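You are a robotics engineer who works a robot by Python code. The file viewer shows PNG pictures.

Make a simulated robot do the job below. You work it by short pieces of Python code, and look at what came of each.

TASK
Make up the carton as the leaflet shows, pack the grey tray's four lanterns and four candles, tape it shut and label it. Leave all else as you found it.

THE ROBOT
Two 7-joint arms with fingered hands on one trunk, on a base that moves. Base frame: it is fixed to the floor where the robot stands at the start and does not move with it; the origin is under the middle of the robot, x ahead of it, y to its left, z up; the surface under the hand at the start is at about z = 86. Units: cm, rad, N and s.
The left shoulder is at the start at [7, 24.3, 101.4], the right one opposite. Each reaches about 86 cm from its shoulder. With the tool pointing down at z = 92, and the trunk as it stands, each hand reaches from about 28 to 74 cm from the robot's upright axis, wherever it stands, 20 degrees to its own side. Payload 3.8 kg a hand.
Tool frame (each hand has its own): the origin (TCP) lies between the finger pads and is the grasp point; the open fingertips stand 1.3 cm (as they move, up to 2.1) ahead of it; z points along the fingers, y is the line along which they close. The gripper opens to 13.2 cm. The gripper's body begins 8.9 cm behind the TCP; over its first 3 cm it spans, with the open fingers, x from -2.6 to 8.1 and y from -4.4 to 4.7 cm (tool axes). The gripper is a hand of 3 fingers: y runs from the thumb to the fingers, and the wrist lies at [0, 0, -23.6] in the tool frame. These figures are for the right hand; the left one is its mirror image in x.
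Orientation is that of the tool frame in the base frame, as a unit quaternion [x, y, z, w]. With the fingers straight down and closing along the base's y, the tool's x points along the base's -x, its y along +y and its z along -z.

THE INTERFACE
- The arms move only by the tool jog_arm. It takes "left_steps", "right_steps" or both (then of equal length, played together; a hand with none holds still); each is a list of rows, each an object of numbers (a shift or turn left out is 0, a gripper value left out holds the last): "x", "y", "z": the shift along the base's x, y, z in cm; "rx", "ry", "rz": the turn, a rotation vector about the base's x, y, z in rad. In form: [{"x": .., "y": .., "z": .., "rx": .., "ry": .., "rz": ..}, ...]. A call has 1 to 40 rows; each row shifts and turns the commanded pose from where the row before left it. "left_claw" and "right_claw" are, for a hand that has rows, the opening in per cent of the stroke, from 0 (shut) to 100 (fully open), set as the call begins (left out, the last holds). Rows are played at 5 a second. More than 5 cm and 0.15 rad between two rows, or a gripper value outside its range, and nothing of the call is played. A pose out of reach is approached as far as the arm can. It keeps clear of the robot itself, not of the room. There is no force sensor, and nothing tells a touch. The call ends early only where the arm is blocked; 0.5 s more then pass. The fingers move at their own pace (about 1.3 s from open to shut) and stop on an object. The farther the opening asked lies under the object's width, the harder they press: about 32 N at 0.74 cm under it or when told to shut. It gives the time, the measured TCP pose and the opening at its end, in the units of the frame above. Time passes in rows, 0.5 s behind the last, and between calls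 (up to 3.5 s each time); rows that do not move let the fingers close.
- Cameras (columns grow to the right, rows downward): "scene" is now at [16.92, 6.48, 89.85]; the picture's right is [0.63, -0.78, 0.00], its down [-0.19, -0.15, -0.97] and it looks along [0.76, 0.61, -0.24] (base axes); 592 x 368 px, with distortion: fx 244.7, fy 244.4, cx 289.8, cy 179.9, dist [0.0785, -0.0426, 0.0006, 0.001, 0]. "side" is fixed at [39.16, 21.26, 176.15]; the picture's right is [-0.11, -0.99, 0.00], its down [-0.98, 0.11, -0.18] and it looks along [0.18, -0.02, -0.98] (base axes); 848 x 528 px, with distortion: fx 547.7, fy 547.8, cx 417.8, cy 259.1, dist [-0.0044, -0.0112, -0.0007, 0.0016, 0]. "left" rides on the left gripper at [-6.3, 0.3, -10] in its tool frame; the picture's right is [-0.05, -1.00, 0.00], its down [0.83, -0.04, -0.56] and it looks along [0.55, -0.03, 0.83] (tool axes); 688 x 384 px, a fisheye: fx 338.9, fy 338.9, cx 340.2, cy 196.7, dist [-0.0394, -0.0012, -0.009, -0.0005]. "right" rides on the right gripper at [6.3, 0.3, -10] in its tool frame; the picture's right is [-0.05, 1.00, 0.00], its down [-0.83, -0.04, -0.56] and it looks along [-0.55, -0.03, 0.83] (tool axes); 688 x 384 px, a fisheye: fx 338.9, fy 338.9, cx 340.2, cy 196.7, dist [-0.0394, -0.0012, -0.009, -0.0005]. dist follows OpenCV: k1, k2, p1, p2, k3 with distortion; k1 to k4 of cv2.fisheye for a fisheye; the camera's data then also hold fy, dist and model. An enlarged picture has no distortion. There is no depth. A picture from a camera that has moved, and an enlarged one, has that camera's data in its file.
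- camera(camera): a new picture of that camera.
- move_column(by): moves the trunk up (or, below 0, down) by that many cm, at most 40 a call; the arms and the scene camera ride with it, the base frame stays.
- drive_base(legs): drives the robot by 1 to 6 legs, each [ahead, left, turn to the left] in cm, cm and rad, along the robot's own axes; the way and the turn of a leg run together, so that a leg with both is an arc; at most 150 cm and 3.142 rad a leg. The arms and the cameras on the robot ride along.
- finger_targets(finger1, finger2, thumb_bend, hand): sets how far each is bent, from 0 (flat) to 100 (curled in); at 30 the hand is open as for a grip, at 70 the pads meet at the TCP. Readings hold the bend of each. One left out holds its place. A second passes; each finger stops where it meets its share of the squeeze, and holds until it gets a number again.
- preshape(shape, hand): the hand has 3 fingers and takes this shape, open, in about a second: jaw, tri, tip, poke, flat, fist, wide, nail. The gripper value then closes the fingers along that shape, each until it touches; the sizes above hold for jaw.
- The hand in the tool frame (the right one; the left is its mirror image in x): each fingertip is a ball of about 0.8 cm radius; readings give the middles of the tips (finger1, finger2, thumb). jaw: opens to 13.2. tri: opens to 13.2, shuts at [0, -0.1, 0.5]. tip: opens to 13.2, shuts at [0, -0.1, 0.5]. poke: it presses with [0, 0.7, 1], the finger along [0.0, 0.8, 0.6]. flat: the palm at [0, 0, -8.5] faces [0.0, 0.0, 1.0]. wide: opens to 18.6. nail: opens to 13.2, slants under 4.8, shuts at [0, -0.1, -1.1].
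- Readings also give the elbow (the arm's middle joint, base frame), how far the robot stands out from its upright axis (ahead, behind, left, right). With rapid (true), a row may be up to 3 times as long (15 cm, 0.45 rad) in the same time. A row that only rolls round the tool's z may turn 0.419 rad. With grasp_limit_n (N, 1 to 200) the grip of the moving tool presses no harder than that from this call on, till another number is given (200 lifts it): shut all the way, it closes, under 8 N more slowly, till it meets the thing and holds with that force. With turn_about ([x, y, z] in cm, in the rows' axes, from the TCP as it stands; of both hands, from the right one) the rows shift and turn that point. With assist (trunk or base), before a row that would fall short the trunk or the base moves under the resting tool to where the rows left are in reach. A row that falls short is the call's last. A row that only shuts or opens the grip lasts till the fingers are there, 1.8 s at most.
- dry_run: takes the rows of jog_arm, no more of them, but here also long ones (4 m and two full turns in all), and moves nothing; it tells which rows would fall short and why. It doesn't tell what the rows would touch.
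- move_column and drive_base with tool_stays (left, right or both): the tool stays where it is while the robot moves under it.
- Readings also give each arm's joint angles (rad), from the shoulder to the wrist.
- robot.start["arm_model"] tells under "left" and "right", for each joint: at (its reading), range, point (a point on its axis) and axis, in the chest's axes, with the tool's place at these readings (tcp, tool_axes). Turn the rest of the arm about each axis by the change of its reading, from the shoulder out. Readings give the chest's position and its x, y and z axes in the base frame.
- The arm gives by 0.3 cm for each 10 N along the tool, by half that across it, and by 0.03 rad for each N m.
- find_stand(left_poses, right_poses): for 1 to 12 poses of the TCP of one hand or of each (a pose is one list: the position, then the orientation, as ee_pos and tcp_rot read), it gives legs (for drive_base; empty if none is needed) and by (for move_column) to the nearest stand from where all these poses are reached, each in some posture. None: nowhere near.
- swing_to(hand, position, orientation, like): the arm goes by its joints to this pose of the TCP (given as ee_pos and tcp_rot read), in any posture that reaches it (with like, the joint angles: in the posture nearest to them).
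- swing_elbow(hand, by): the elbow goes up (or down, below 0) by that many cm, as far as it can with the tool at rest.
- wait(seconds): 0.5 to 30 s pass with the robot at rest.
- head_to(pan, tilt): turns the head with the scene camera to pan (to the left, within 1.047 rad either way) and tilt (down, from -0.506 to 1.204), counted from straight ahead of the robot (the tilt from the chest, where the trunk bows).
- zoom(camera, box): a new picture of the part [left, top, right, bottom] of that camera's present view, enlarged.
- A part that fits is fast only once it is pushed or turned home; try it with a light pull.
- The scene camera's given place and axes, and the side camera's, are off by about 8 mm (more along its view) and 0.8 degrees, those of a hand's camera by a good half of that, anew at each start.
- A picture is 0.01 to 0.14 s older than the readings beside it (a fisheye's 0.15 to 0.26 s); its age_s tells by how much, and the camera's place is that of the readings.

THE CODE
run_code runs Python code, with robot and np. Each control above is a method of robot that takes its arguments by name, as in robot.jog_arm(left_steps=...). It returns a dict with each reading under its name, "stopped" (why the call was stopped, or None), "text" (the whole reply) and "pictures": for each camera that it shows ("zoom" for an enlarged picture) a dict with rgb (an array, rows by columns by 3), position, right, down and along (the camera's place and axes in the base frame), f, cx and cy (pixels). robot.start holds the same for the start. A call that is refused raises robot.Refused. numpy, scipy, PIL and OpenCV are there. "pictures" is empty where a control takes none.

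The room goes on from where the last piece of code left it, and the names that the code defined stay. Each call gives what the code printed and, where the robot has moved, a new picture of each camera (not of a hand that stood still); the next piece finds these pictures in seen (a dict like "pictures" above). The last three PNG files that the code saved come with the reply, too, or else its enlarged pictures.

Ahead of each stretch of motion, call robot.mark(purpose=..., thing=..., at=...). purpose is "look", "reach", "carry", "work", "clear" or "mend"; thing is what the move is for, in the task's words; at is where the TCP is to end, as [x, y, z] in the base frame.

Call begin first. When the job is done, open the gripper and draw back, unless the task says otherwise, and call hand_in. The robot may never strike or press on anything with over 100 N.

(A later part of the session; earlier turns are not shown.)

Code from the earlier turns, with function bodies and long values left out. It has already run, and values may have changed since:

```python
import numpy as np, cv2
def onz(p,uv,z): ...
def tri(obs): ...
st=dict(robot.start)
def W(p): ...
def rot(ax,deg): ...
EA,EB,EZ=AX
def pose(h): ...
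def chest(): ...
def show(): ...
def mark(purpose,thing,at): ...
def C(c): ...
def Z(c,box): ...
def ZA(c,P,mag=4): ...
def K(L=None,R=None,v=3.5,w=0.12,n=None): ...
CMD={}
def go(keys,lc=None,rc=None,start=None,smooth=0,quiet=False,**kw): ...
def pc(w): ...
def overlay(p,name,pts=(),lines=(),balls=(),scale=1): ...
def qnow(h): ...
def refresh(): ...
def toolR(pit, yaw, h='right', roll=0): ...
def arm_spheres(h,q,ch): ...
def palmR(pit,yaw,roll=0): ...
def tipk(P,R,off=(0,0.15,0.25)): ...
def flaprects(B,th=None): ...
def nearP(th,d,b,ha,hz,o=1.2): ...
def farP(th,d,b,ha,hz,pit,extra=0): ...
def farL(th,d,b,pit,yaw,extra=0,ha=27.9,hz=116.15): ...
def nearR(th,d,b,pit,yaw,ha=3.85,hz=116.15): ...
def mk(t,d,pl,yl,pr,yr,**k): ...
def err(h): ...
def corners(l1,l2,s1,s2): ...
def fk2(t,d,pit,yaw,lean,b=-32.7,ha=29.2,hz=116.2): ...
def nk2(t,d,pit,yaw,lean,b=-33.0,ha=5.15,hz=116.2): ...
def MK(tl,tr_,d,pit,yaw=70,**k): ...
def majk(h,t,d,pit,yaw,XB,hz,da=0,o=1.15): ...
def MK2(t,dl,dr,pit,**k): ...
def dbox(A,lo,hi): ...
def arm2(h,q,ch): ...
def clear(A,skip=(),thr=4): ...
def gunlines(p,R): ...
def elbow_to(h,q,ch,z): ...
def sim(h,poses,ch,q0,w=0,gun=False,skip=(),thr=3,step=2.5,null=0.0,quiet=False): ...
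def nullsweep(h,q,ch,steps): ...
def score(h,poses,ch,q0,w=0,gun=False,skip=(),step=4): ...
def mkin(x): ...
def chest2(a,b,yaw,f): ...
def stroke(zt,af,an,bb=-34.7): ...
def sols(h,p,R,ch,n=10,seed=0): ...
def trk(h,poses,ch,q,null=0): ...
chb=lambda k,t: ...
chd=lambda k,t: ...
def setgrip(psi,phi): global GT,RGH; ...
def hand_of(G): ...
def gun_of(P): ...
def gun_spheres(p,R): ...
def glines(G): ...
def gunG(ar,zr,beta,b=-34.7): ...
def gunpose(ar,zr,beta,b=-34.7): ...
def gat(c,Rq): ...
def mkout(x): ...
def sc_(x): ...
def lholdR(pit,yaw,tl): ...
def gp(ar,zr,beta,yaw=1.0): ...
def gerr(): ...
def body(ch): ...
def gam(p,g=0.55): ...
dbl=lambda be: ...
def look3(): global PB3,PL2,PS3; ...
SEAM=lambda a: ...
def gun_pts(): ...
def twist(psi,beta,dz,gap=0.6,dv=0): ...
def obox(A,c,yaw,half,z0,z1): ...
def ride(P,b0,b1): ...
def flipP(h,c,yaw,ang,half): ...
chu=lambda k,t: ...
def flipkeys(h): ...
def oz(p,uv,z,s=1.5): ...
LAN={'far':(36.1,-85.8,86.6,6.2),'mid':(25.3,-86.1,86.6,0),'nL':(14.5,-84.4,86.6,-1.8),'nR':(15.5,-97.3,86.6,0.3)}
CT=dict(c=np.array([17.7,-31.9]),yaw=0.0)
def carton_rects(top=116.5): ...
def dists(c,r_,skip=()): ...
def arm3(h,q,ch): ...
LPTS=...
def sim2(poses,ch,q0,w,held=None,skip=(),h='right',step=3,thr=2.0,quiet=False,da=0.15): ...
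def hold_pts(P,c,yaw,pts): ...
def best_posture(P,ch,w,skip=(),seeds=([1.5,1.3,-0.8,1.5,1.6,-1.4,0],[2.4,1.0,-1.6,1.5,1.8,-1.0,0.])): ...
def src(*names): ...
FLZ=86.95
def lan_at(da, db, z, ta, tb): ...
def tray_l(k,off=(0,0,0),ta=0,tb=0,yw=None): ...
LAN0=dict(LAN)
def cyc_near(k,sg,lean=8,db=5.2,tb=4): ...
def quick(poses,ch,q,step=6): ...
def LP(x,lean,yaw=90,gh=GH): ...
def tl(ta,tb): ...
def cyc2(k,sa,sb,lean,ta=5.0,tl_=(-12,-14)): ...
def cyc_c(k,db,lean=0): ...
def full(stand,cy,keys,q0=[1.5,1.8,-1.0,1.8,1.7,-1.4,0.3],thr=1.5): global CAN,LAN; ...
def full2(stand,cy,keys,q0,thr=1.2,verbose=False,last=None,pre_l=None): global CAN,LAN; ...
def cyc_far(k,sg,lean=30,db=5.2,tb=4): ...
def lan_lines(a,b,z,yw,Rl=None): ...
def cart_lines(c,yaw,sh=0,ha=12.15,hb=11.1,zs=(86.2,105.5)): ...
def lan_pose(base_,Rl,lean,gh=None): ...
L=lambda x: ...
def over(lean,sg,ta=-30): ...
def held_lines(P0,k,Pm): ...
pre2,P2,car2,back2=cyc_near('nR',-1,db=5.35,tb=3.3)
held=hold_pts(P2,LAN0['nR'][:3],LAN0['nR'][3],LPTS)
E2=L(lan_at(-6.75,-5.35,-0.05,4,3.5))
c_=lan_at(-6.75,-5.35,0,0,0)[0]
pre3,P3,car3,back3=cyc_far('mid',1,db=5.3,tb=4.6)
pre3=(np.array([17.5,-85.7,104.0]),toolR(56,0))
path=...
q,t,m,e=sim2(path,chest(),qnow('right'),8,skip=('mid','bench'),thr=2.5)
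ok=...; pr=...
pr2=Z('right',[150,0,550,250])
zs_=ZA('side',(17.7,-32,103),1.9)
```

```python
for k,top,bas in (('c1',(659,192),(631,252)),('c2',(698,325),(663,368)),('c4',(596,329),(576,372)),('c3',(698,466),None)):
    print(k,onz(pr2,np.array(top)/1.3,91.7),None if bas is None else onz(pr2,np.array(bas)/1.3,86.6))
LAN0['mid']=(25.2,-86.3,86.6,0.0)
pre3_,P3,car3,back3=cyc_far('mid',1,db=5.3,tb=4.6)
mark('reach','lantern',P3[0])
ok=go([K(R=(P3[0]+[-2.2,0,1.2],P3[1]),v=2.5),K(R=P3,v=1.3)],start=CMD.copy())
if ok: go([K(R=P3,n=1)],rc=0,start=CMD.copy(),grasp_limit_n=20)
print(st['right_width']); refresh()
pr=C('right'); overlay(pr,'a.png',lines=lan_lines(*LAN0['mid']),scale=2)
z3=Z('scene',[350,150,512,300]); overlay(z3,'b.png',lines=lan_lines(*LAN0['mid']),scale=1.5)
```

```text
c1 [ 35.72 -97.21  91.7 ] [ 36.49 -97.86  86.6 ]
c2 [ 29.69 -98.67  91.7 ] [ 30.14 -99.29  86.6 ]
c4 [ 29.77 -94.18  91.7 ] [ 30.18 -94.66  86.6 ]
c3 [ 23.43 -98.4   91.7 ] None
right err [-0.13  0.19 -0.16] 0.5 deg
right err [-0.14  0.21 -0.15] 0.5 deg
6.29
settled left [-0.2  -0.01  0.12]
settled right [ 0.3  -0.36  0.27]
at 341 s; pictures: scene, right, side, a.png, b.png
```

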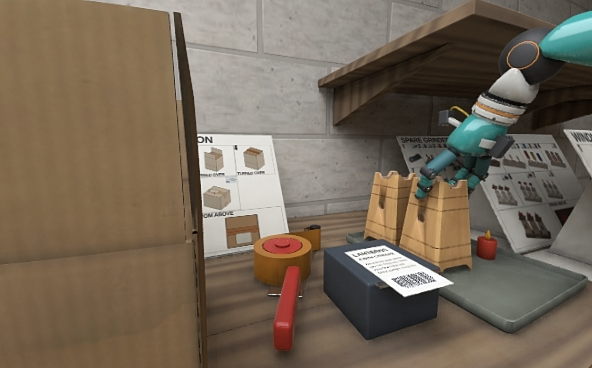

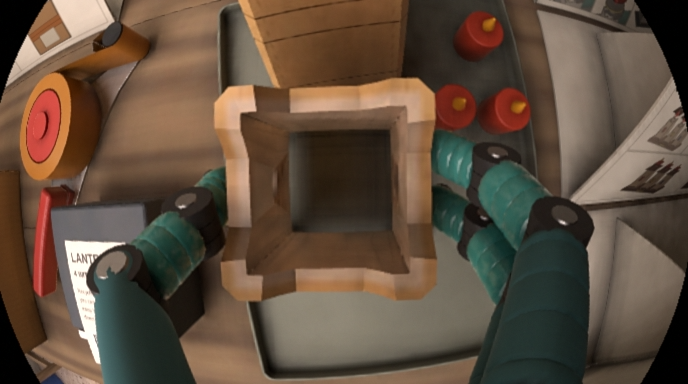

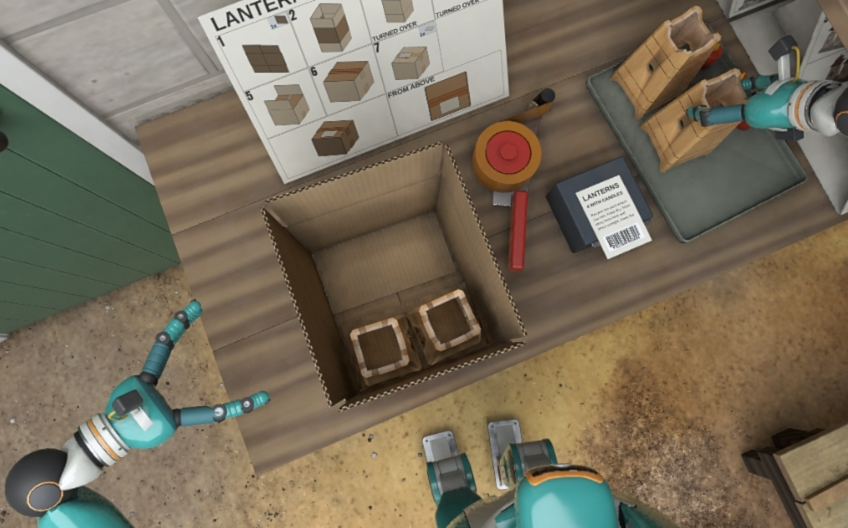

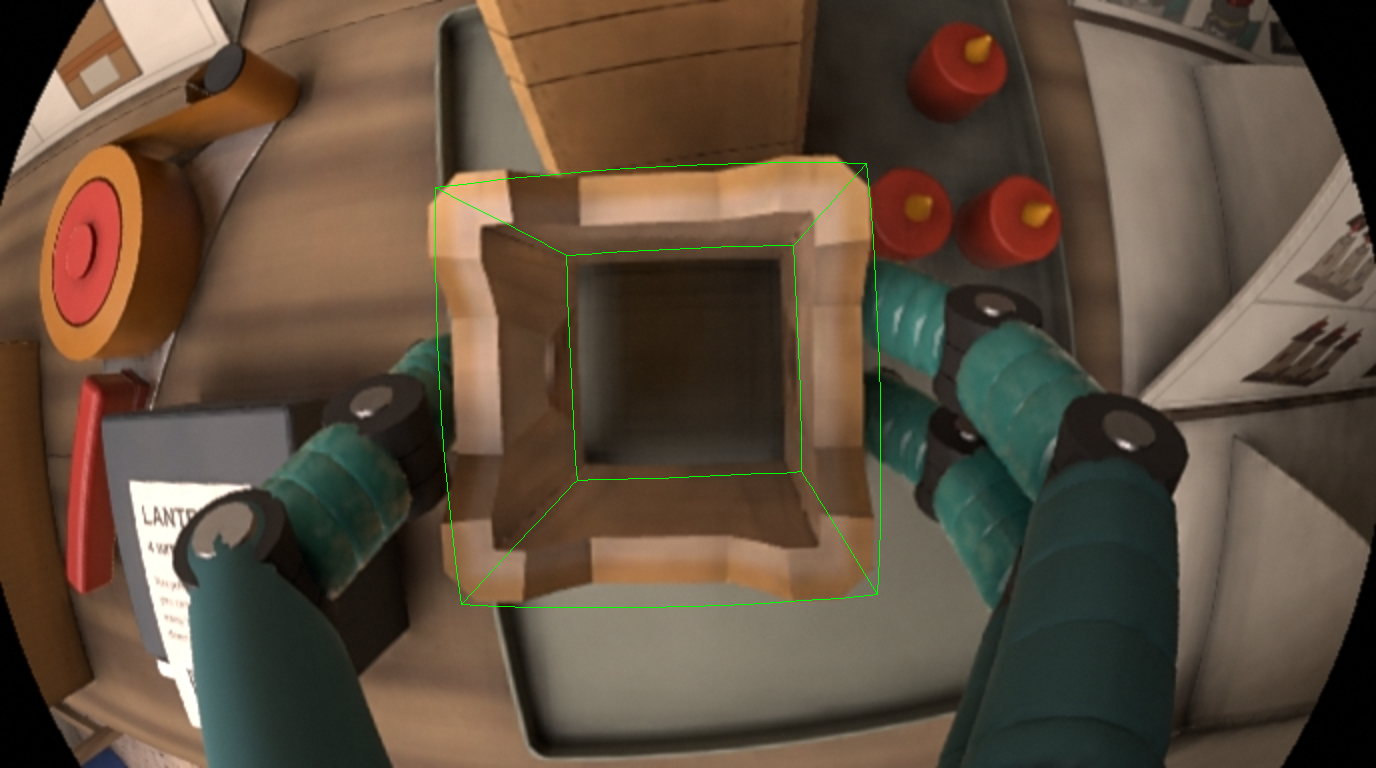

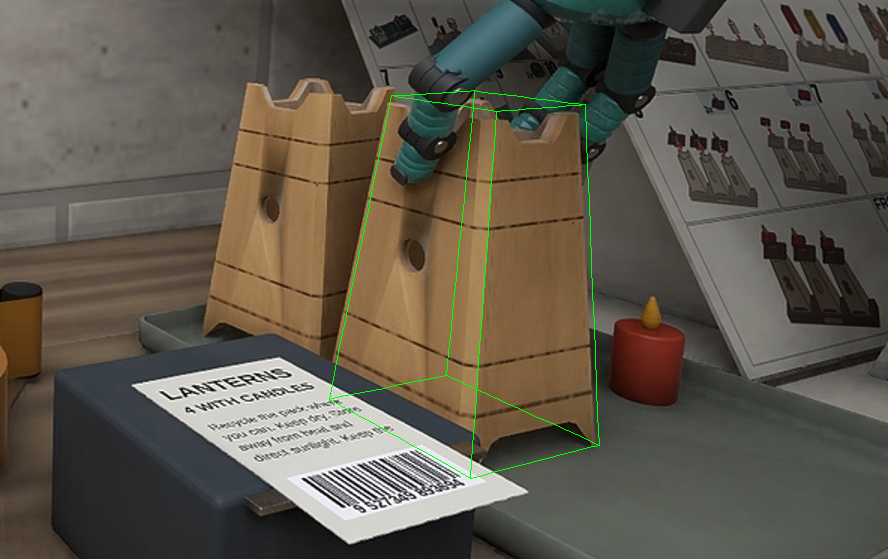

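```python
PC1=pr2; PC2=pr; PC3=z3
CAN0={'c1':(36.1,-97.5,86.6),'c2':(29.9,-99.0,86.6),'c3':(23.5,-98.6,86.6),'c4':(30.0,-94.4,86.6)}; CAN=dict(CAN0)
L3=lambda x:lan_pose(*x,30)
car3=[L3(tray_l('mid',(-0.8,0.2,1.6),-5)),L3(((19,-84,92),rot(EB,-10))),L3(((17,-73,100),rot(EB,-8))),L3(((18,-56,119.5),rot(EB,-8))),L3(lan_at(2,-8,33,-8,0)),L3(lan_at(4,1.5,32,-6,0)),L3(lan_at(5,3.2,22,-2,0)),L3(lan_at(6.1,4.4,10,0,-2.2)),L3(lan_at(6.7,5.0,2,0,-3.9)),L3(lan_at(6.85,5.25,-0.05,0,-4.5))]
held=hold_pts(P3,LAN0['mid'][:3],LAN0['mid'][3],LPTS)
q,t,m,e=sim2([P3]+car3,chest(),qnow('right'),6.4,held=held,skip=('mid','bench'),thr=2.5)
if t[0]>-0.1 and e<0.3:
    E3=car3[-1]; mark('carry','lantern',E3[0])
    ok=go([K(R=p,v=v) for p,v in zip(car3,(1.3,3,3.5,4.5,4,3,3,2.5,2.2,0.8))],start=CMD.copy(),smooth=1)
    if ok:
        mark('clear','lantern',E3[0]); go([K(R=E3,n=1)],rc=pc(7.8),start=CMD.copy())
    show(); refresh()
    pr=C('right'); c_=lan_at(6.85,5.25,0,0,0)[0]; overlay(pr,'a.png',lines=lan_lines(*c_,CT['yaw'])+lan_lines(*LAN['nL'])+cart_lines(CT['c'],CT['yaw'],0,11.85,10.75,(86.95,105.5)),scale=2)
```

```text
r [ 23.1 -86.1 102.5] q [ 1.47  1.43 -1.35  1.53  1.59 -0.87  1.85] err 0.0 marg 0.98 elb [-20. -90. 125.] {'far': (2.5, 'load'), 'c4': (2.5, 'load')}
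r [ 16.5 -84.  106.2] q [ 1.46  1.68 -1.33  1.9   1.5  -0.8   2.04] err 0.0 marg 0.62 elb [-28. -91. 127.] {}
r [ 15.  -73.  114.3] q [ 1.69  1.58 -1.23  2.07  1.49 -1.14  2.34] err 0.0 marg 0.44 elb [-24. -90. 130.] {'block': (2.3, 'load')}
r [ 16.  -56.  133.8] q [ 2.18  1.08 -1.13  1.69  1.66 -1.62  2.53] err 0.0 marg 0.39 elb [-13. -79. 139.] {}
r [ 17.3 -39.5 134.8] q [ 2.35  0.63 -1.19  1.4   1.62 -1.65  2.72] err 0.0 marg 0.28 elb [ -8. -65. 142.] {}
r [ 20.  -30.  133.7] q [ 2.42  0.3  -1.22  0.99  1.61 -1.62  2.64] err 0.0 marg 0.29 elb [ -7. -54. 142.] {}
r [ 22.  -28.4 123.5] q [ 2.27  0.25 -1.28  1.08  1.56 -1.53  2.74] err 0.0 marg 0.26 elb [ -4. -54. 137.] {'wF': (2.3, 'load')}
r [ 23.7 -27.8 111.5] q [ 2.09  0.22 -1.38  1.21  1.46 -1.36  2.87] err 0.0 marg 0.13 elb [ -1. -55. 131.] {'wF': (1.2, 'load'), 'wL': (0.6, 'f')}
r [ 24.3 -27.6 103.6] q [ 1.97  0.19 -1.46  1.26  1.35 -1.24  2.97] err 0.0 marg 0.03 elb [  0. -56. 127.] {'wF': (0.6, 'load'), 'wL': (0.5, 'f')}
r [ 24.4 -27.5 101.6] q [ 1.94  0.18 -1.48  1.26  1.33 -1.21  2.99] err 0.0 marg 0.01 elb [  0. -56. 126.] {'wF': (0.4, 'load'), 'wL': (0.5, 'f')}
right err [-0.2   0.26  0.06] 0.3 deg
right err [-0.05 -0.01 -0.19] 0.4 deg
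left [ 17.47  -7.48 103.17] z [ 0.29 -0.9  -0.34] y [0.95 0.3  0.  ] w 13.15 q [ 0.15  0.79  0.61  1.78  1.9  -1.57  0.64] elb [-15.24  10.38  96.52]
right [ 24.37 -27.51 101.42] z [ 0.5   0.06 -0.87] y [-0.02 -1.   -0.08] w 7.83 q [ 1.94  0.18 -1.48  1.26  1.33 -1.21  2.99] elb [  0.61 -55.85 126.28]
base [-28.72 -36.39 -11.46] trunk [-48.1, 0.0] t 350.8
settled left [-0.2  -0.01  0.12]
settled right [ 0.15 -0.05  0.02]
at 351 s; pictures: scene, right, side, a.png
```

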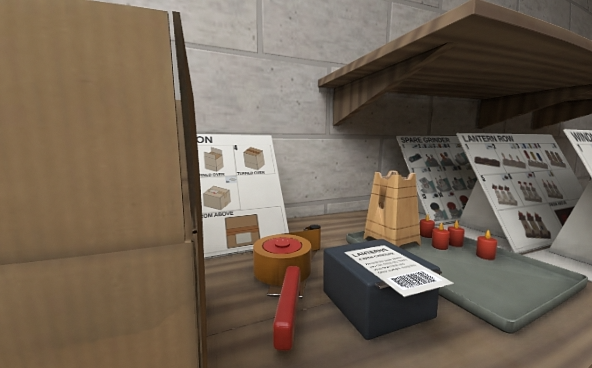

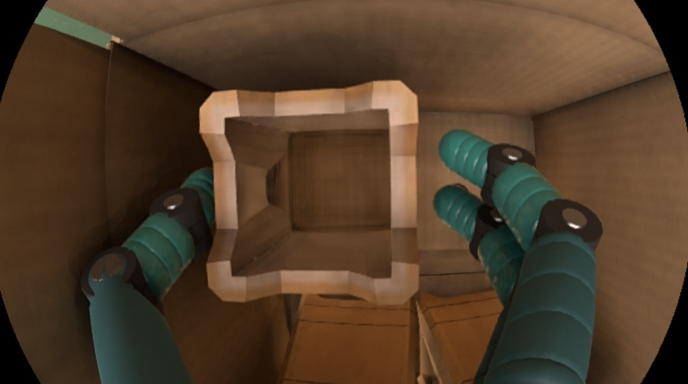

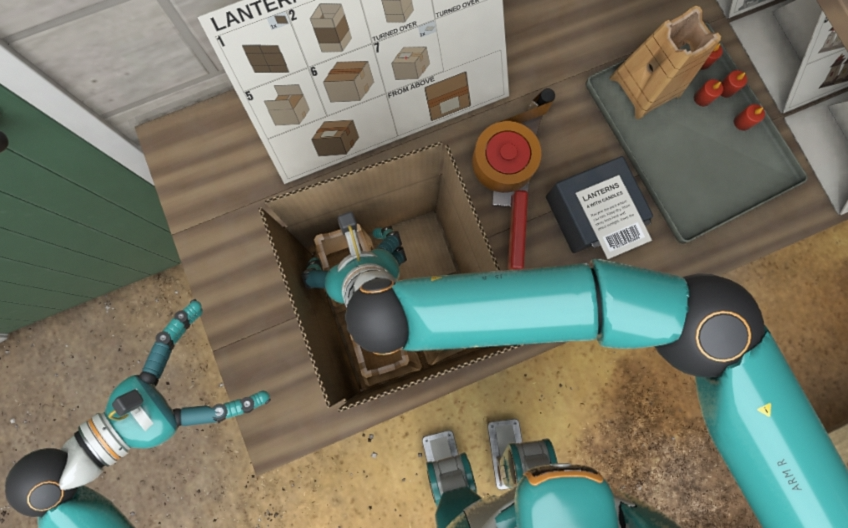

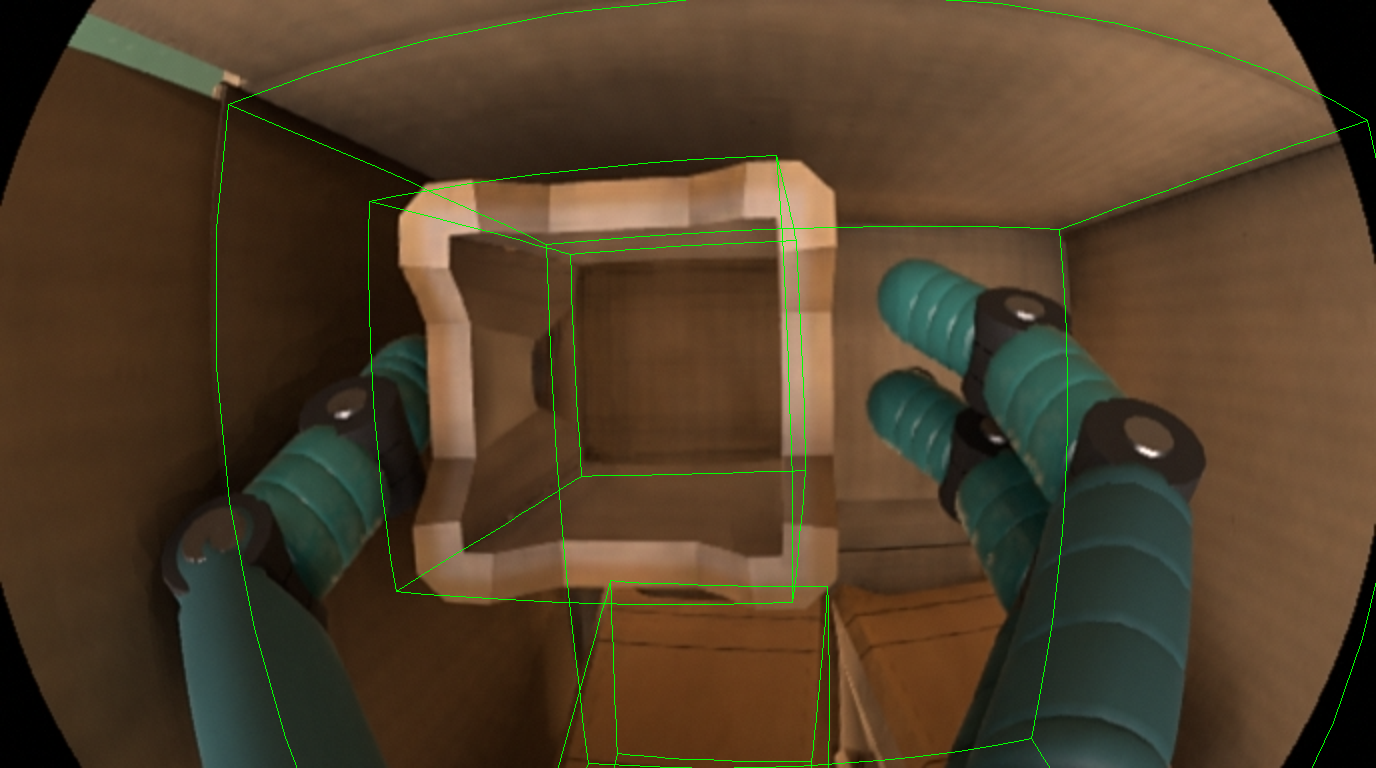

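```python
PC4=Z('scene',[400,190,520,280]); PC5=ZA('side',(30,-97,90),6)
LAN['mid']=(*lan_at(6.85,5.25,0,0,0)[0],CT['yaw'])
LAN0['far']=(36.0,-86.0,86.6,6.2); LAN['far']=LAN0['far']
L4=lambda x:lan_pose(*x,32)
P4=L4(tray_l('far')); pre4=(P4[0]+rot(EZ,6)@[-8,0,2.6],toolR(53,6))
path=[E3,(E3[0]+[-0.2,0.0,3.4],E3[1]),(E3[0]+[-2.0,-1.2,9],rot(EA,-2)@E3[1]),(np.array([18,-32.5,120.5]),toolR(62,2)),(np.array([14,-50,121]),toolR(56,2)),(np.array([14,-76,108]),toolR(50,4)),pre4,P4]
q,t,m,e=sim2(path,chest(),qnow('right'),8,skip=('far','bench'),thr=2.5)
if t[0]>-0.8 and e<0.3:
    mark('clear','lantern',path[3][0])
    ok=go([K(R=path[1],v=1.4),K(R=path[2],v=3),K(R=path[3],v=4)],start=CMD.copy(),smooth=0)
    if ok:
        mark('reach','lantern',P4[0])
        ok=go([K(R=path[4],v=4.5),K(R=path[5],v=4.5),K(R=pre4,v=3.5)],rc=pc(9.4),start=CMD.copy(),smooth=1)
show(); refresh()
pr2=Z('right',[150,0,550,250]); overlay(pr2,'a.png',lines=lan_lines(*LAN0['far']),scale=1.3)
zs_=ZA('side',(17.7,-32,103),1.9); overlay(zs_,'c.png',lines=lan_lines(*LAN['nL'])+lan_lines(*LAN['nR'])+lan_lines(*LAN['mid'])+cart_lines(CT['c'],CT['yaw'],0,11.85,10.75,(86.95,105.5,116.5)),scale=1.5)
```

```text
r [ 24.2 -27.5 105. ] q [ 1.99  0.2  -1.45  1.26  1.38 -1.25  2.96] err 0.0 marg 0.03 elb [ -0. -56. 128.] {'wL': (0.4, 'f'), 'mid': (-0.3, 'tip')}
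r [ 22.4 -28.7 110.6] q [ 2.08  0.27 -1.39  1.32  1.45 -1.35  2.94] err 0.0 marg 0.05 elb [ -1. -57. 131.] {'wL': (0.8, 'f'), 'mid': (1.5, 'tip')}
r [ 18.  -32.5 120.5] q [ 2.2   0.44 -1.28  1.42  1.62 -1.52  2.83] err 0.0 marg 0.08 elb [ -3. -61. 137.] {}
r [ 14 -50 121] q [ 2.07  1.01 -1.22  1.99  1.58 -1.47  2.82] err 0.0 marg 0.13 elb [-10. -78. 136.] {'wR': (2.2, 'tip')}
r [ 14 -76 108] q [ 1.56  1.69 -1.33  2.13  1.41 -0.88  2.24] err 0.0 marg 0.21 elb [-28. -91. 128.] {}
r [ 28.  -86.8 103.6] q [ 1.49  1.29 -1.34  1.26  1.75 -0.87  1.54] err 0.0 marg 0.49 elb [-16. -88. 124.] {}
r [ 36. -86. 101.] q [ 1.56  0.84 -1.32  0.52  1.84 -1.04  1.21] err 0.0 marg 0.48 elb [ -5. -79. 121.] {'shelf': (2.3, 'wrist')}
right err [-0.21  0.32 -0.18] 0.4 deg
right err [-0.1   0.28 -0.06] 0.3 deg
left [ 17.46  -7.45 103.19] z [ 0.29 -0.9  -0.34] y [0.95 0.3  0.  ] w 13.15 q [ 0.15  0.79  0.62  1.79  1.91 -1.56  0.64] elb [-15.03  10.07  96.32]
right [ 27.94 -86.55 103.54] z [ 0.59  0.06 -0.8 ] y [ 0.1  -0.99 -0.  ] w 9.06 q [ 1.49  1.31 -1.33  1.29  1.74 -0.88  1.56] elb [-16.14 -88.02 123.48]
base [-28.72 -36.39 -11.46] trunk [-48.1, 0.0] t 356.9
settled left [-0.2  -0.02  0.13]
settled right [ 0.12 -0.06  0.03]
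at 357 s; pictures: scene, right, side, a.png, c.png
```

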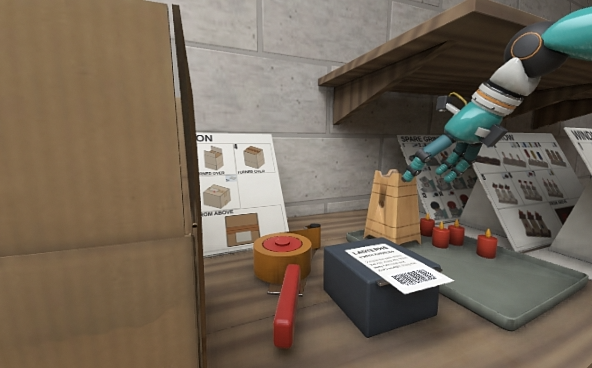

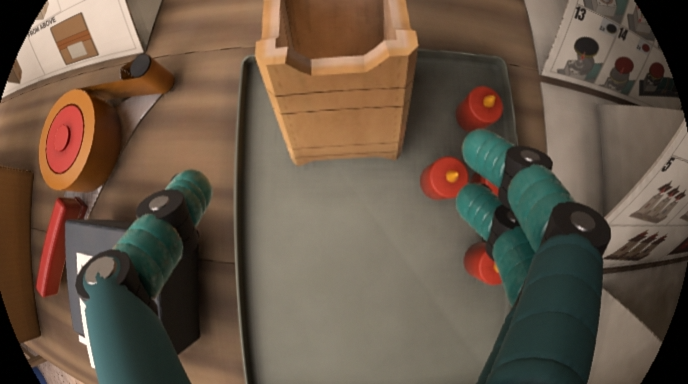

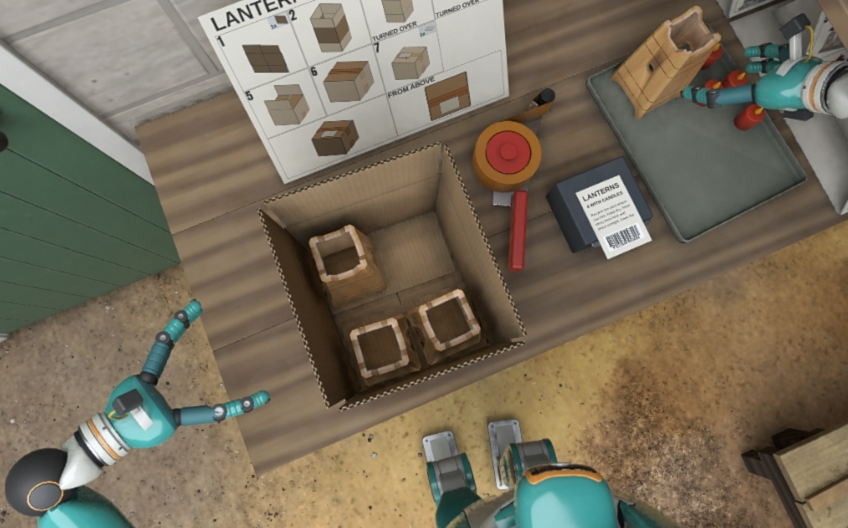

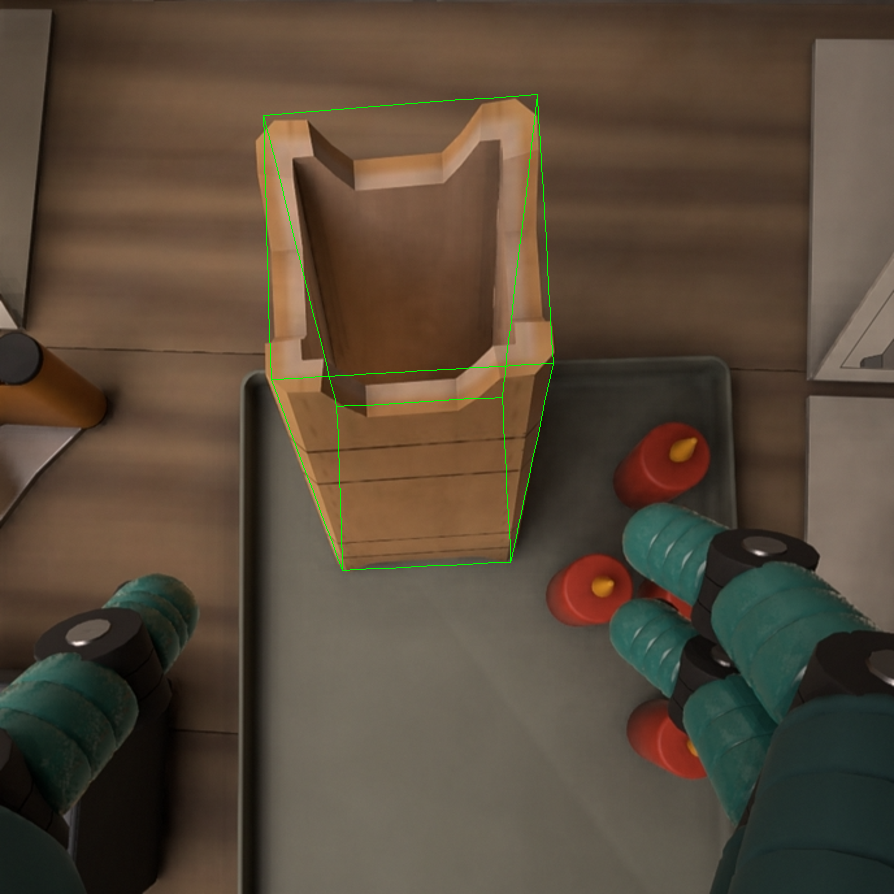

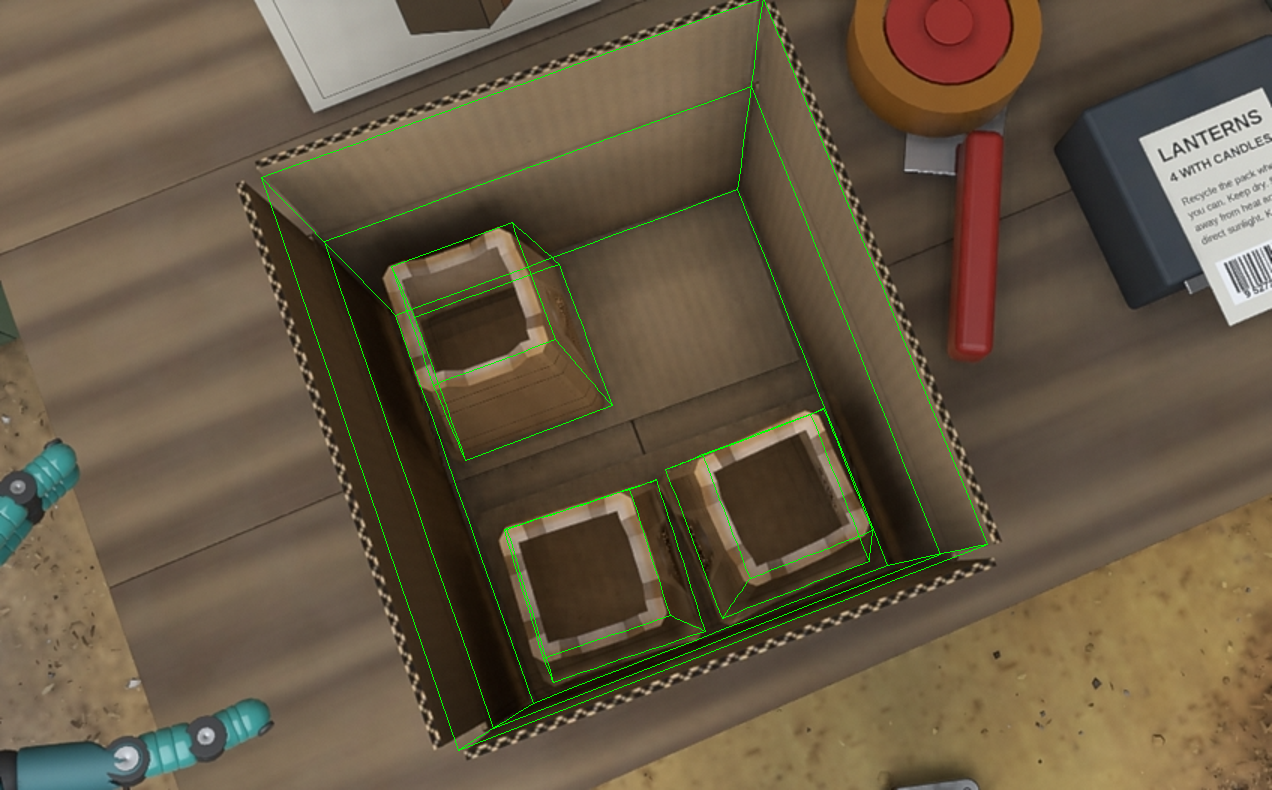

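```python
PC6=pr2
mark('reach','lantern',P4[0])
ok=go([K(R=(P4[0]+[-2.2,-0.2,1.0],P4[1]),v=2.5),K(R=P4,v=1.3)],start=CMD.copy())
if ok: go([K(R=P4,n=1)],rc=0,start=CMD.copy(),grasp_limit_n=20)
show(); refresh()
pr=C('right'); overlay(pr,'a.png',lines=lan_lines(*LAN0['far']),scale=2)
car4=[L4(tray_l('far',(-1.0,0.1,1.5),-5)),L4(((27,-85,91),tl(-12,0))),L4(((19,-82,94),tl(-12,0))),L4(((17,-73,100),tl(-8,0))),L4(((18,-56,119.5),tl(-8,0))),L4(lan_at(2,-9,33,-8,0)),L4(lan_at(4,-3,32,-6,0)),L4(lan_at(5,-3.6,22,-2,0)),L4(lan_at(6.1,-4.5,10,0,2.2)),L4(lan_at(6.7,-4.95,2,0,2.8)),L4(lan_at(6.85,-5.05,-0.05,0,3.0))]
held=hold_pts(P4,LAN0['far'][:3],LAN0['far'][3],LPTS)
q,t,m,e=sim2([P4]+car4,chest(),qnow('right'),6.4,held=held,skip=('far','bench'),thr=2.5)
```

```text
right err [-0.04  0.31 -0.14] 0.5 deg
right err [-0.05  0.28 -0.16] 0.4 deg
left [ 17.47  -7.46 103.17] z [ 0.29 -0.89 -0.34] y [0.95 0.31 0.  ] w 13.15 q [ 0.15  0.79  0.61  1.78  1.9  -1.57  0.64] elb [-15.06  10.14  96.36]
right [ 35.95 -85.72 100.84] z [ 0.52  0.06 -0.85] y [ 0.11 -0.99 -0.01] w 6.28 q [ 1.56  0.85 -1.3   0.54  1.82 -1.04  1.23] elb [ -5.35 -78.44 120.69]
base [-28.73 -36.39 -11.46] trunk [-48.1, 0.0] t 360.4
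settled left [-0.2  -0.01  0.12]
settled right [ 0.14 -0.22  0.08]
r [ 33.8 -86.  102.4] q [ 1.51  1.07 -1.31  0.94  1.78 -0.9   1.41] err 0.0 marg 0.90 elb [-10. -84. 122.] {'c4': (2.2, 'load')}
r [ 24.  -85.  105.1] q [ 1.48  1.49 -1.39  1.65  1.47 -0.7   1.99] err 0.0 marg 0.86 elb [-22. -90. 126.] {}
r [ 16.  -82.  108.1] q [ 1.51  1.73 -1.37  2.01  1.4  -0.76  2.17] err 0.0 marg 0.51 elb [-29. -91. 128.] {}
r [ 15.  -73.  114.3] q [ 1.71  1.61 -1.27  2.11  1.46 -1.09  2.37] err 0.0 marg 0.41 elb [-25. -90. 130.] {'block': (2.4, 'load')}
r [ 16.  -56.  133.8] q [ 2.19  1.1  -1.15  1.73  1.65 -1.58  2.55] err 0.0 marg 0.42 elb [-13. -79. 139.] {}
r [ 17.3 -40.5 134.8] q [ 2.35  0.68 -1.21  1.47  1.61 -1.62  2.75] err 0.0 marg 0.25 elb [ -8. -66. 143.] {}
r [ 19.9 -34.5 133.7] q [ 2.38  0.47 -1.24  1.21  1.6  -1.6   2.7 ] err 0.0 marg 0.26 elb [ -7. -60. 142.] {}
r [ 21.9 -35.2 123.5] q [ 2.22  0.47 -1.3   1.37  1.54 -1.5   2.8 ] err 0.0 marg 0.20 elb [ -4. -62. 138.] {'wF': (2.3, 'load')}
r [ 23.5 -35.5 111.5] q [ 2.06  0.42 -1.42  1.46  1.41 -1.38  2.9 ] err 0.0 marg 0.10 elb [ -1. -62. 132.] {'wF': (1.2, 'load'), 'wR': (0.4, 'f'), 'mid': (1.6, 'load')}
r [ 24.1 -35.9 103.6] q [ 1.96  0.38 -1.51  1.49  1.29 -1.3   2.98] err 0.0 marg 0.02 elb [  0. -62. 129.] {'wF': (0.6, 'load'), 'wR': (0.2, 'f'), 'mid': (0.9, 'f')}
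r [ 24.2 -35.9 101.5] q [ 1.93  0.36 -1.54  1.49  1.26 -1.27  3.  ] err 0.0 marg 0.00 elb [  0. -62. 127.] {'wF': (0.4, 'load'), 'wR': (0.1, 'f'), 'mid': (0.2, 'f')}
at 360 s; pictures: scene, right, side, a.png
```

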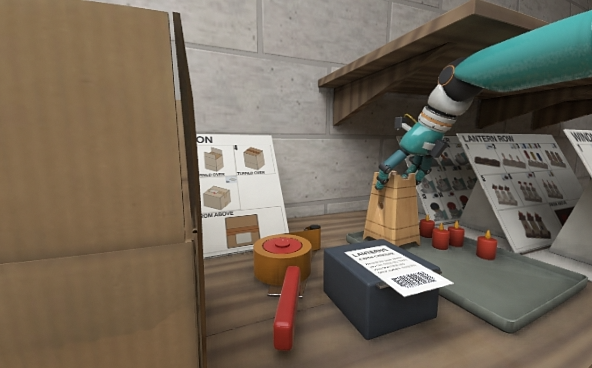

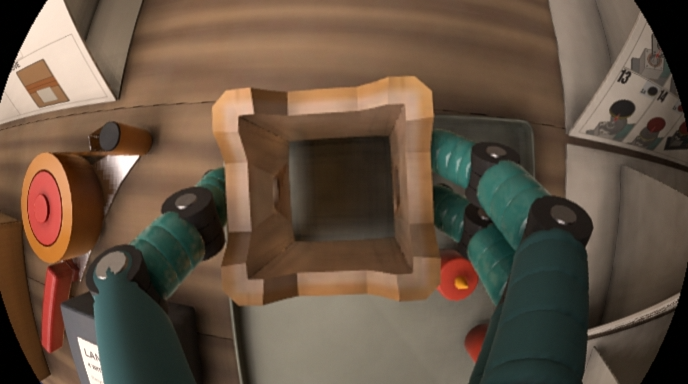

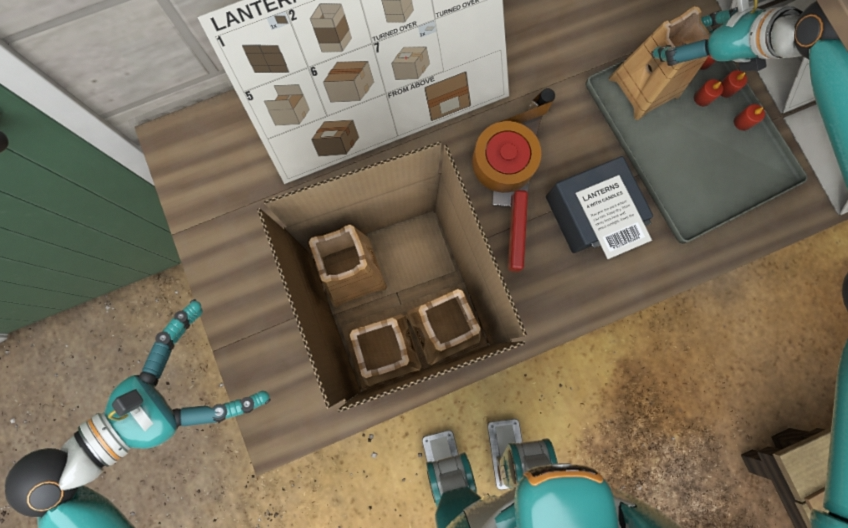

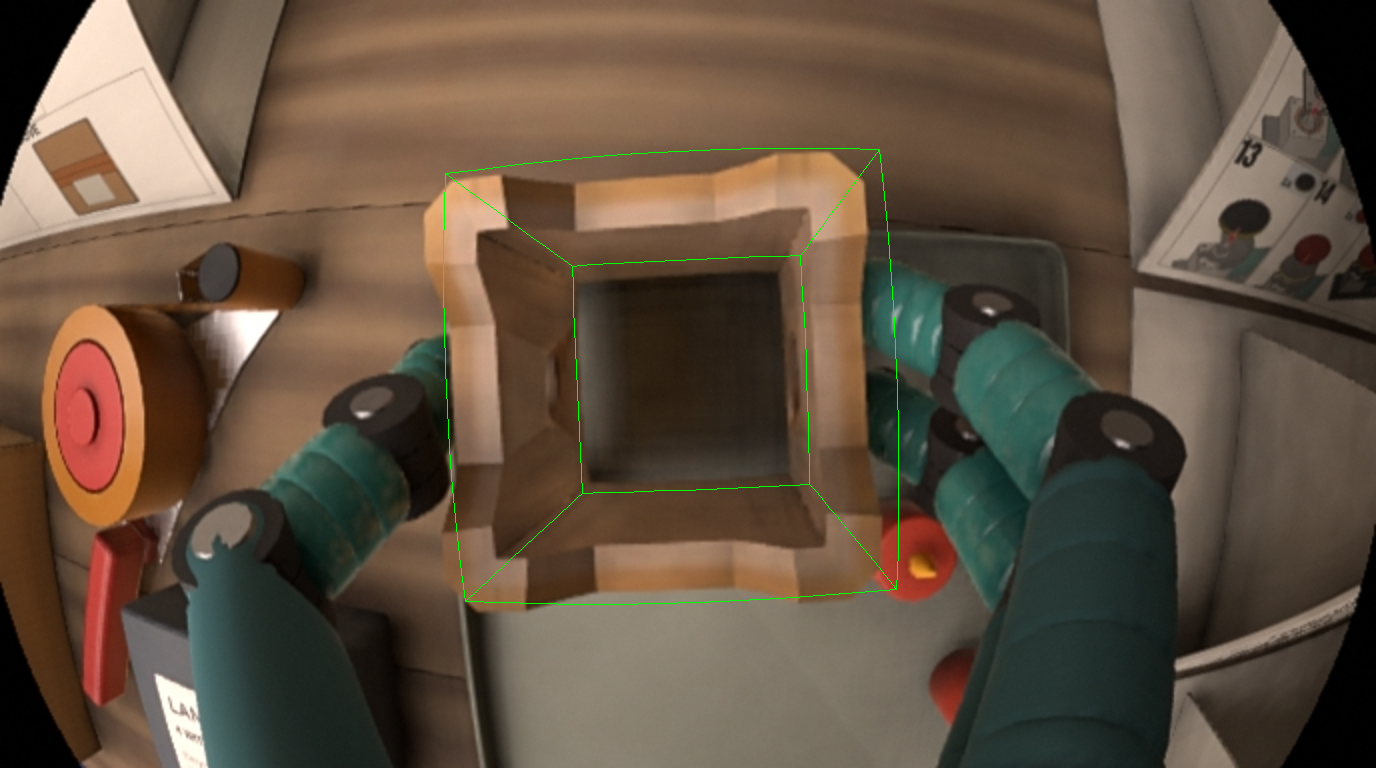

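```python
def yw(P,d): return (P[0],rot(EZ,d)@P[1])
car4[-3:]=[yw(L4(lan_at(6.1,-4.55,10,0,2.2)),1),yw(L4(lan_at(6.7,-5.05,2,0,2.8)),1),yw(L4(lan_at(6.85,-5.15,-0.0,0,3.0)),1)]
E4=car4[-1]; mark('carry','lantern',E4[0])
ok=go([K(R=p,v=v) for p,v in zip(car4,(1.3,3,3.5,3.5,4.5,4,3,3,2.5,2.2,0.8))],start=CMD.copy(),smooth=1)
if ok:
    mark('clear','lantern',E4[0]); go([K(R=E4,n=1)],rc=pc(7.5),start=CMD.copy())
show(); refresh()
LAN['far']=(*lan_at(6.85,-5.0,0,0,0)[0],CT['yaw'])
pr=C('right'); overlay(pr,'a.png',lines=lan_lines(*LAN['far'])+lan_lines(*LAN['mid'])+cart_lines(CT['c'],CT['yaw'],0,11.85,10.75,(86.95,105.5)),scale=2)
PC7=Z('scene',[405,200,515,275]); gam(PC7,0.8).save('b.png'); PC5=ZA('side',(30,-97,90),6); gam(PC5,0.8).save('c.png')
```

```text
right err [-0.18  0.11 -0.05] 0.3 deg
right err [-0.26  0.28  0.02] 0.4 deg
right err [-0.16  0.2  -0.06] 0.4 deg
left [ 17.46  -7.45 103.15] z [ 0.29 -0.9  -0.34] y [0.95 0.31 0.  ] w 13.15 q [ 0.15  0.79  0.61  1.78  1.9  -1.57  0.64] elb [-14.98  10.32  96.34]
right [ 24.07 -35.81 101.51] z [ 0.53 -0.04 -0.85] y [-0.01 -1.    0.05] w 7.6 q [ 1.94  0.38 -1.55  1.5   1.27 -1.25  3.  ] elb [  0.11 -61.77 127.57]
base [-28.73 -36.39 -11.46] trunk [-48.1, 0.0] t 371.9
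settled left [-0.19 -0.02  0.13]
settled right [ 0.04 -0.17 -0.08]
at 372 s; pictures: scene, right, side, a.png, b.png, c.png
```

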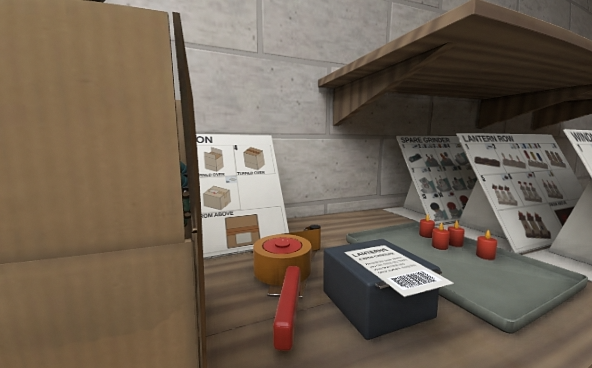

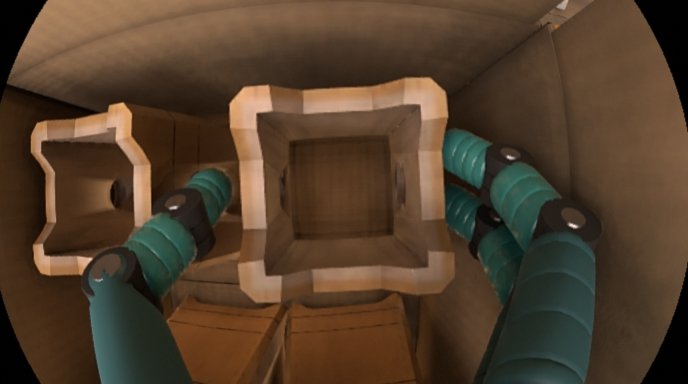

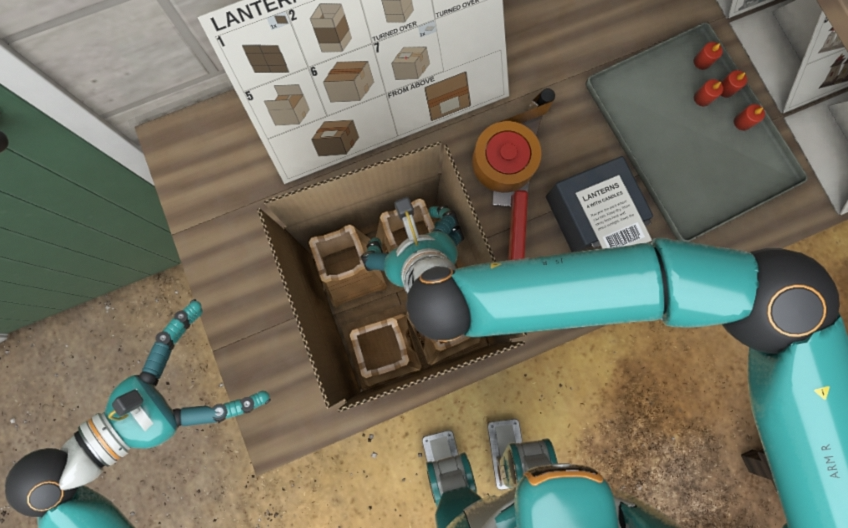

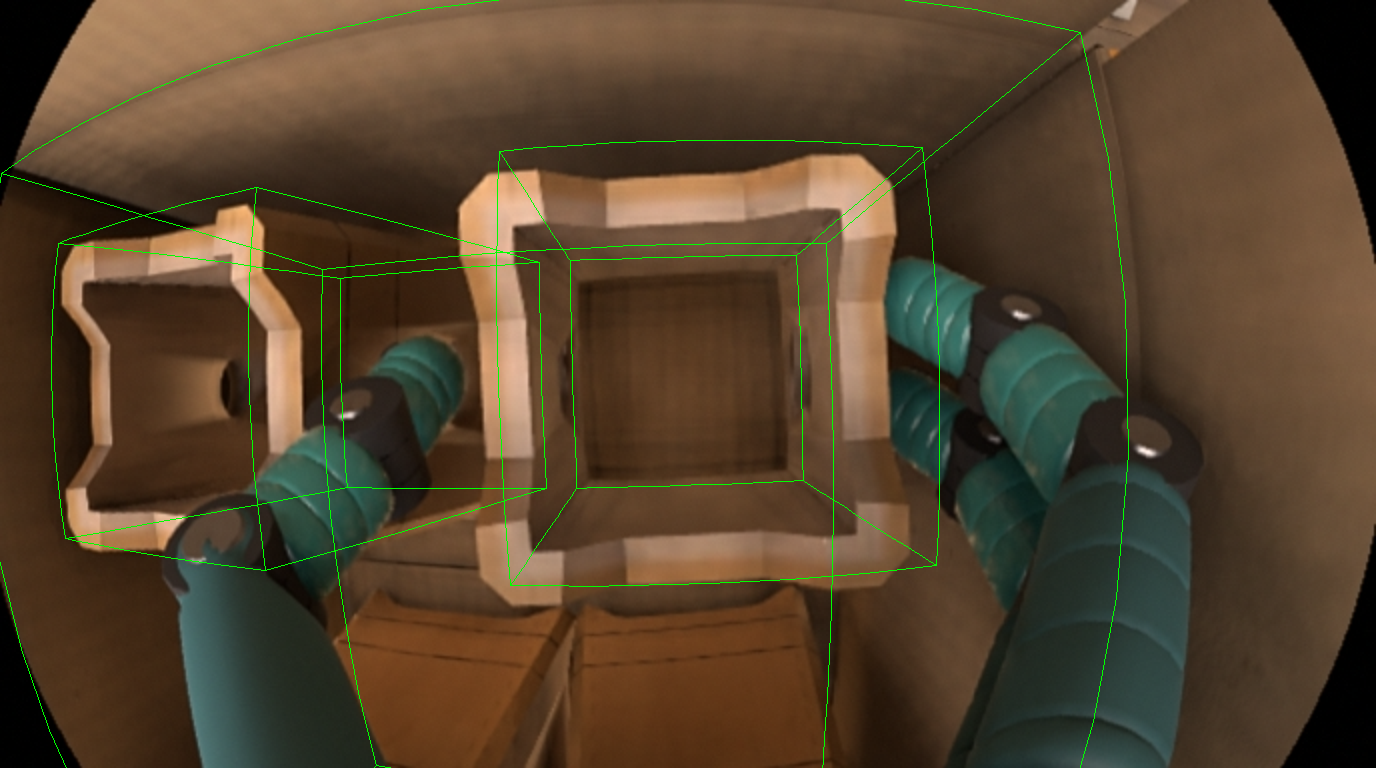

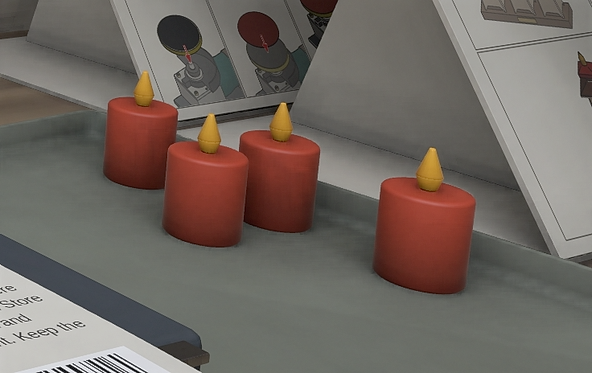

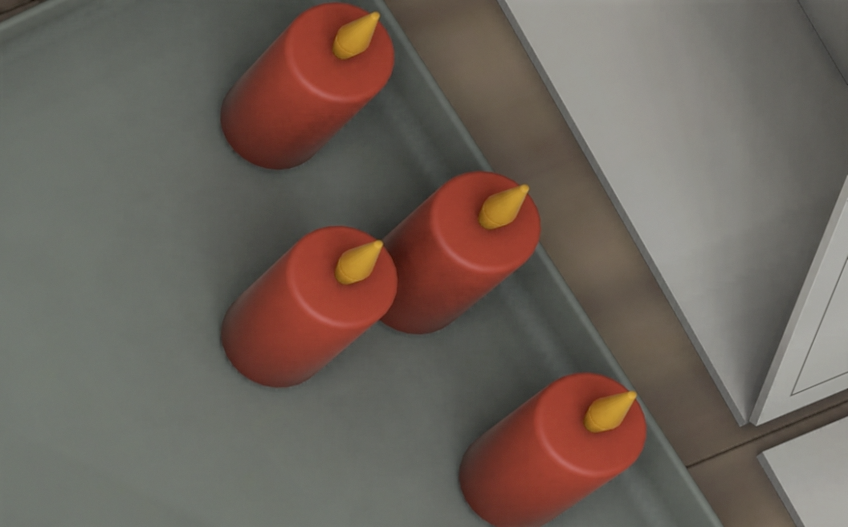

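```python
T={'c1':[(PC1,np.array((680,158))/1.3),(PC7,(146,70)),(PC5,(378,13)),(PC6,np.array((697,439))/1.3)],
   'c2':[(PC1,np.array((721,303))/1.3),(PC7,(284,102)),(PC5,(527,186))],
   'c4':[(PC1,np.array((609,308))/1.3),(PC7,(212,114)),(PC5,(381,241)),(PC6,np.array((615,587))/1.3)],
   'c3':[(PC1,np.array((724,459))/1.3),(PC7,(434,148)),(PC5,(635,393))]}
for k in T: print(k,tri(T[k]))
T2={'c1':[(PC1,np.array((659,192))/1.3),(PC7,(143,106)),(PC5,(340,51)),(PC6,np.array((675,457))/1.3)],
   'c2':[(PC1,np.array((698,325))/1.3),(PC7,(280,140)),(PC5,(486,220))],
   'c4':[(PC1,np.array((596,329))/1.3),(PC7,(208,153)),(PC5,(342,275)),(PC6,np.array((596,588))/1.3)],
   'c3':[(PC1,np.array((698,466))/1.3),(PC7,(428,191)),(PC5,(591,423))]}
for k in T2: print(k,tri(T2[k]))
for p,w in((PC7,95),(PC5,109)):
    d=(np.array([23.5,-98.6,90.8])-p['position'])@p['along']; print(w/p['f']*d)
```

```text
c1 (array([ 36.71, -97.75,  92.41]), [0.16, 0.1, 0.1, 0.03])
c2 (array([ 30.34, -99.18,  92.42]), [0.19, 0.11, 0.13])
c4 (array([ 30.35, -94.52,  92.41]), [0.07, 0.1, 0.13, 0.15])
c3 (array([ 23.64, -98.99,  92.44]), [0.22, 0.1, 0.15])
c1 (array([ 36.66, -97.65,  90.54]), [0.1, 0.07, 0.1, 0.02])
c2 (array([ 30.36, -99.11,  90.57]), [0.15, 0.08, 0.14])
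c4 (array([ 30.4 , -94.42,  90.55]), [0.14, 0.05, 0.09, 0.06])
c3 (array([ 23.74, -98.89,  90.55]), [0.07, 0.03, 0.09])
4.003726153650633
3.086186218968974
at 372 s; pictures: none, as the robot has not moved
```

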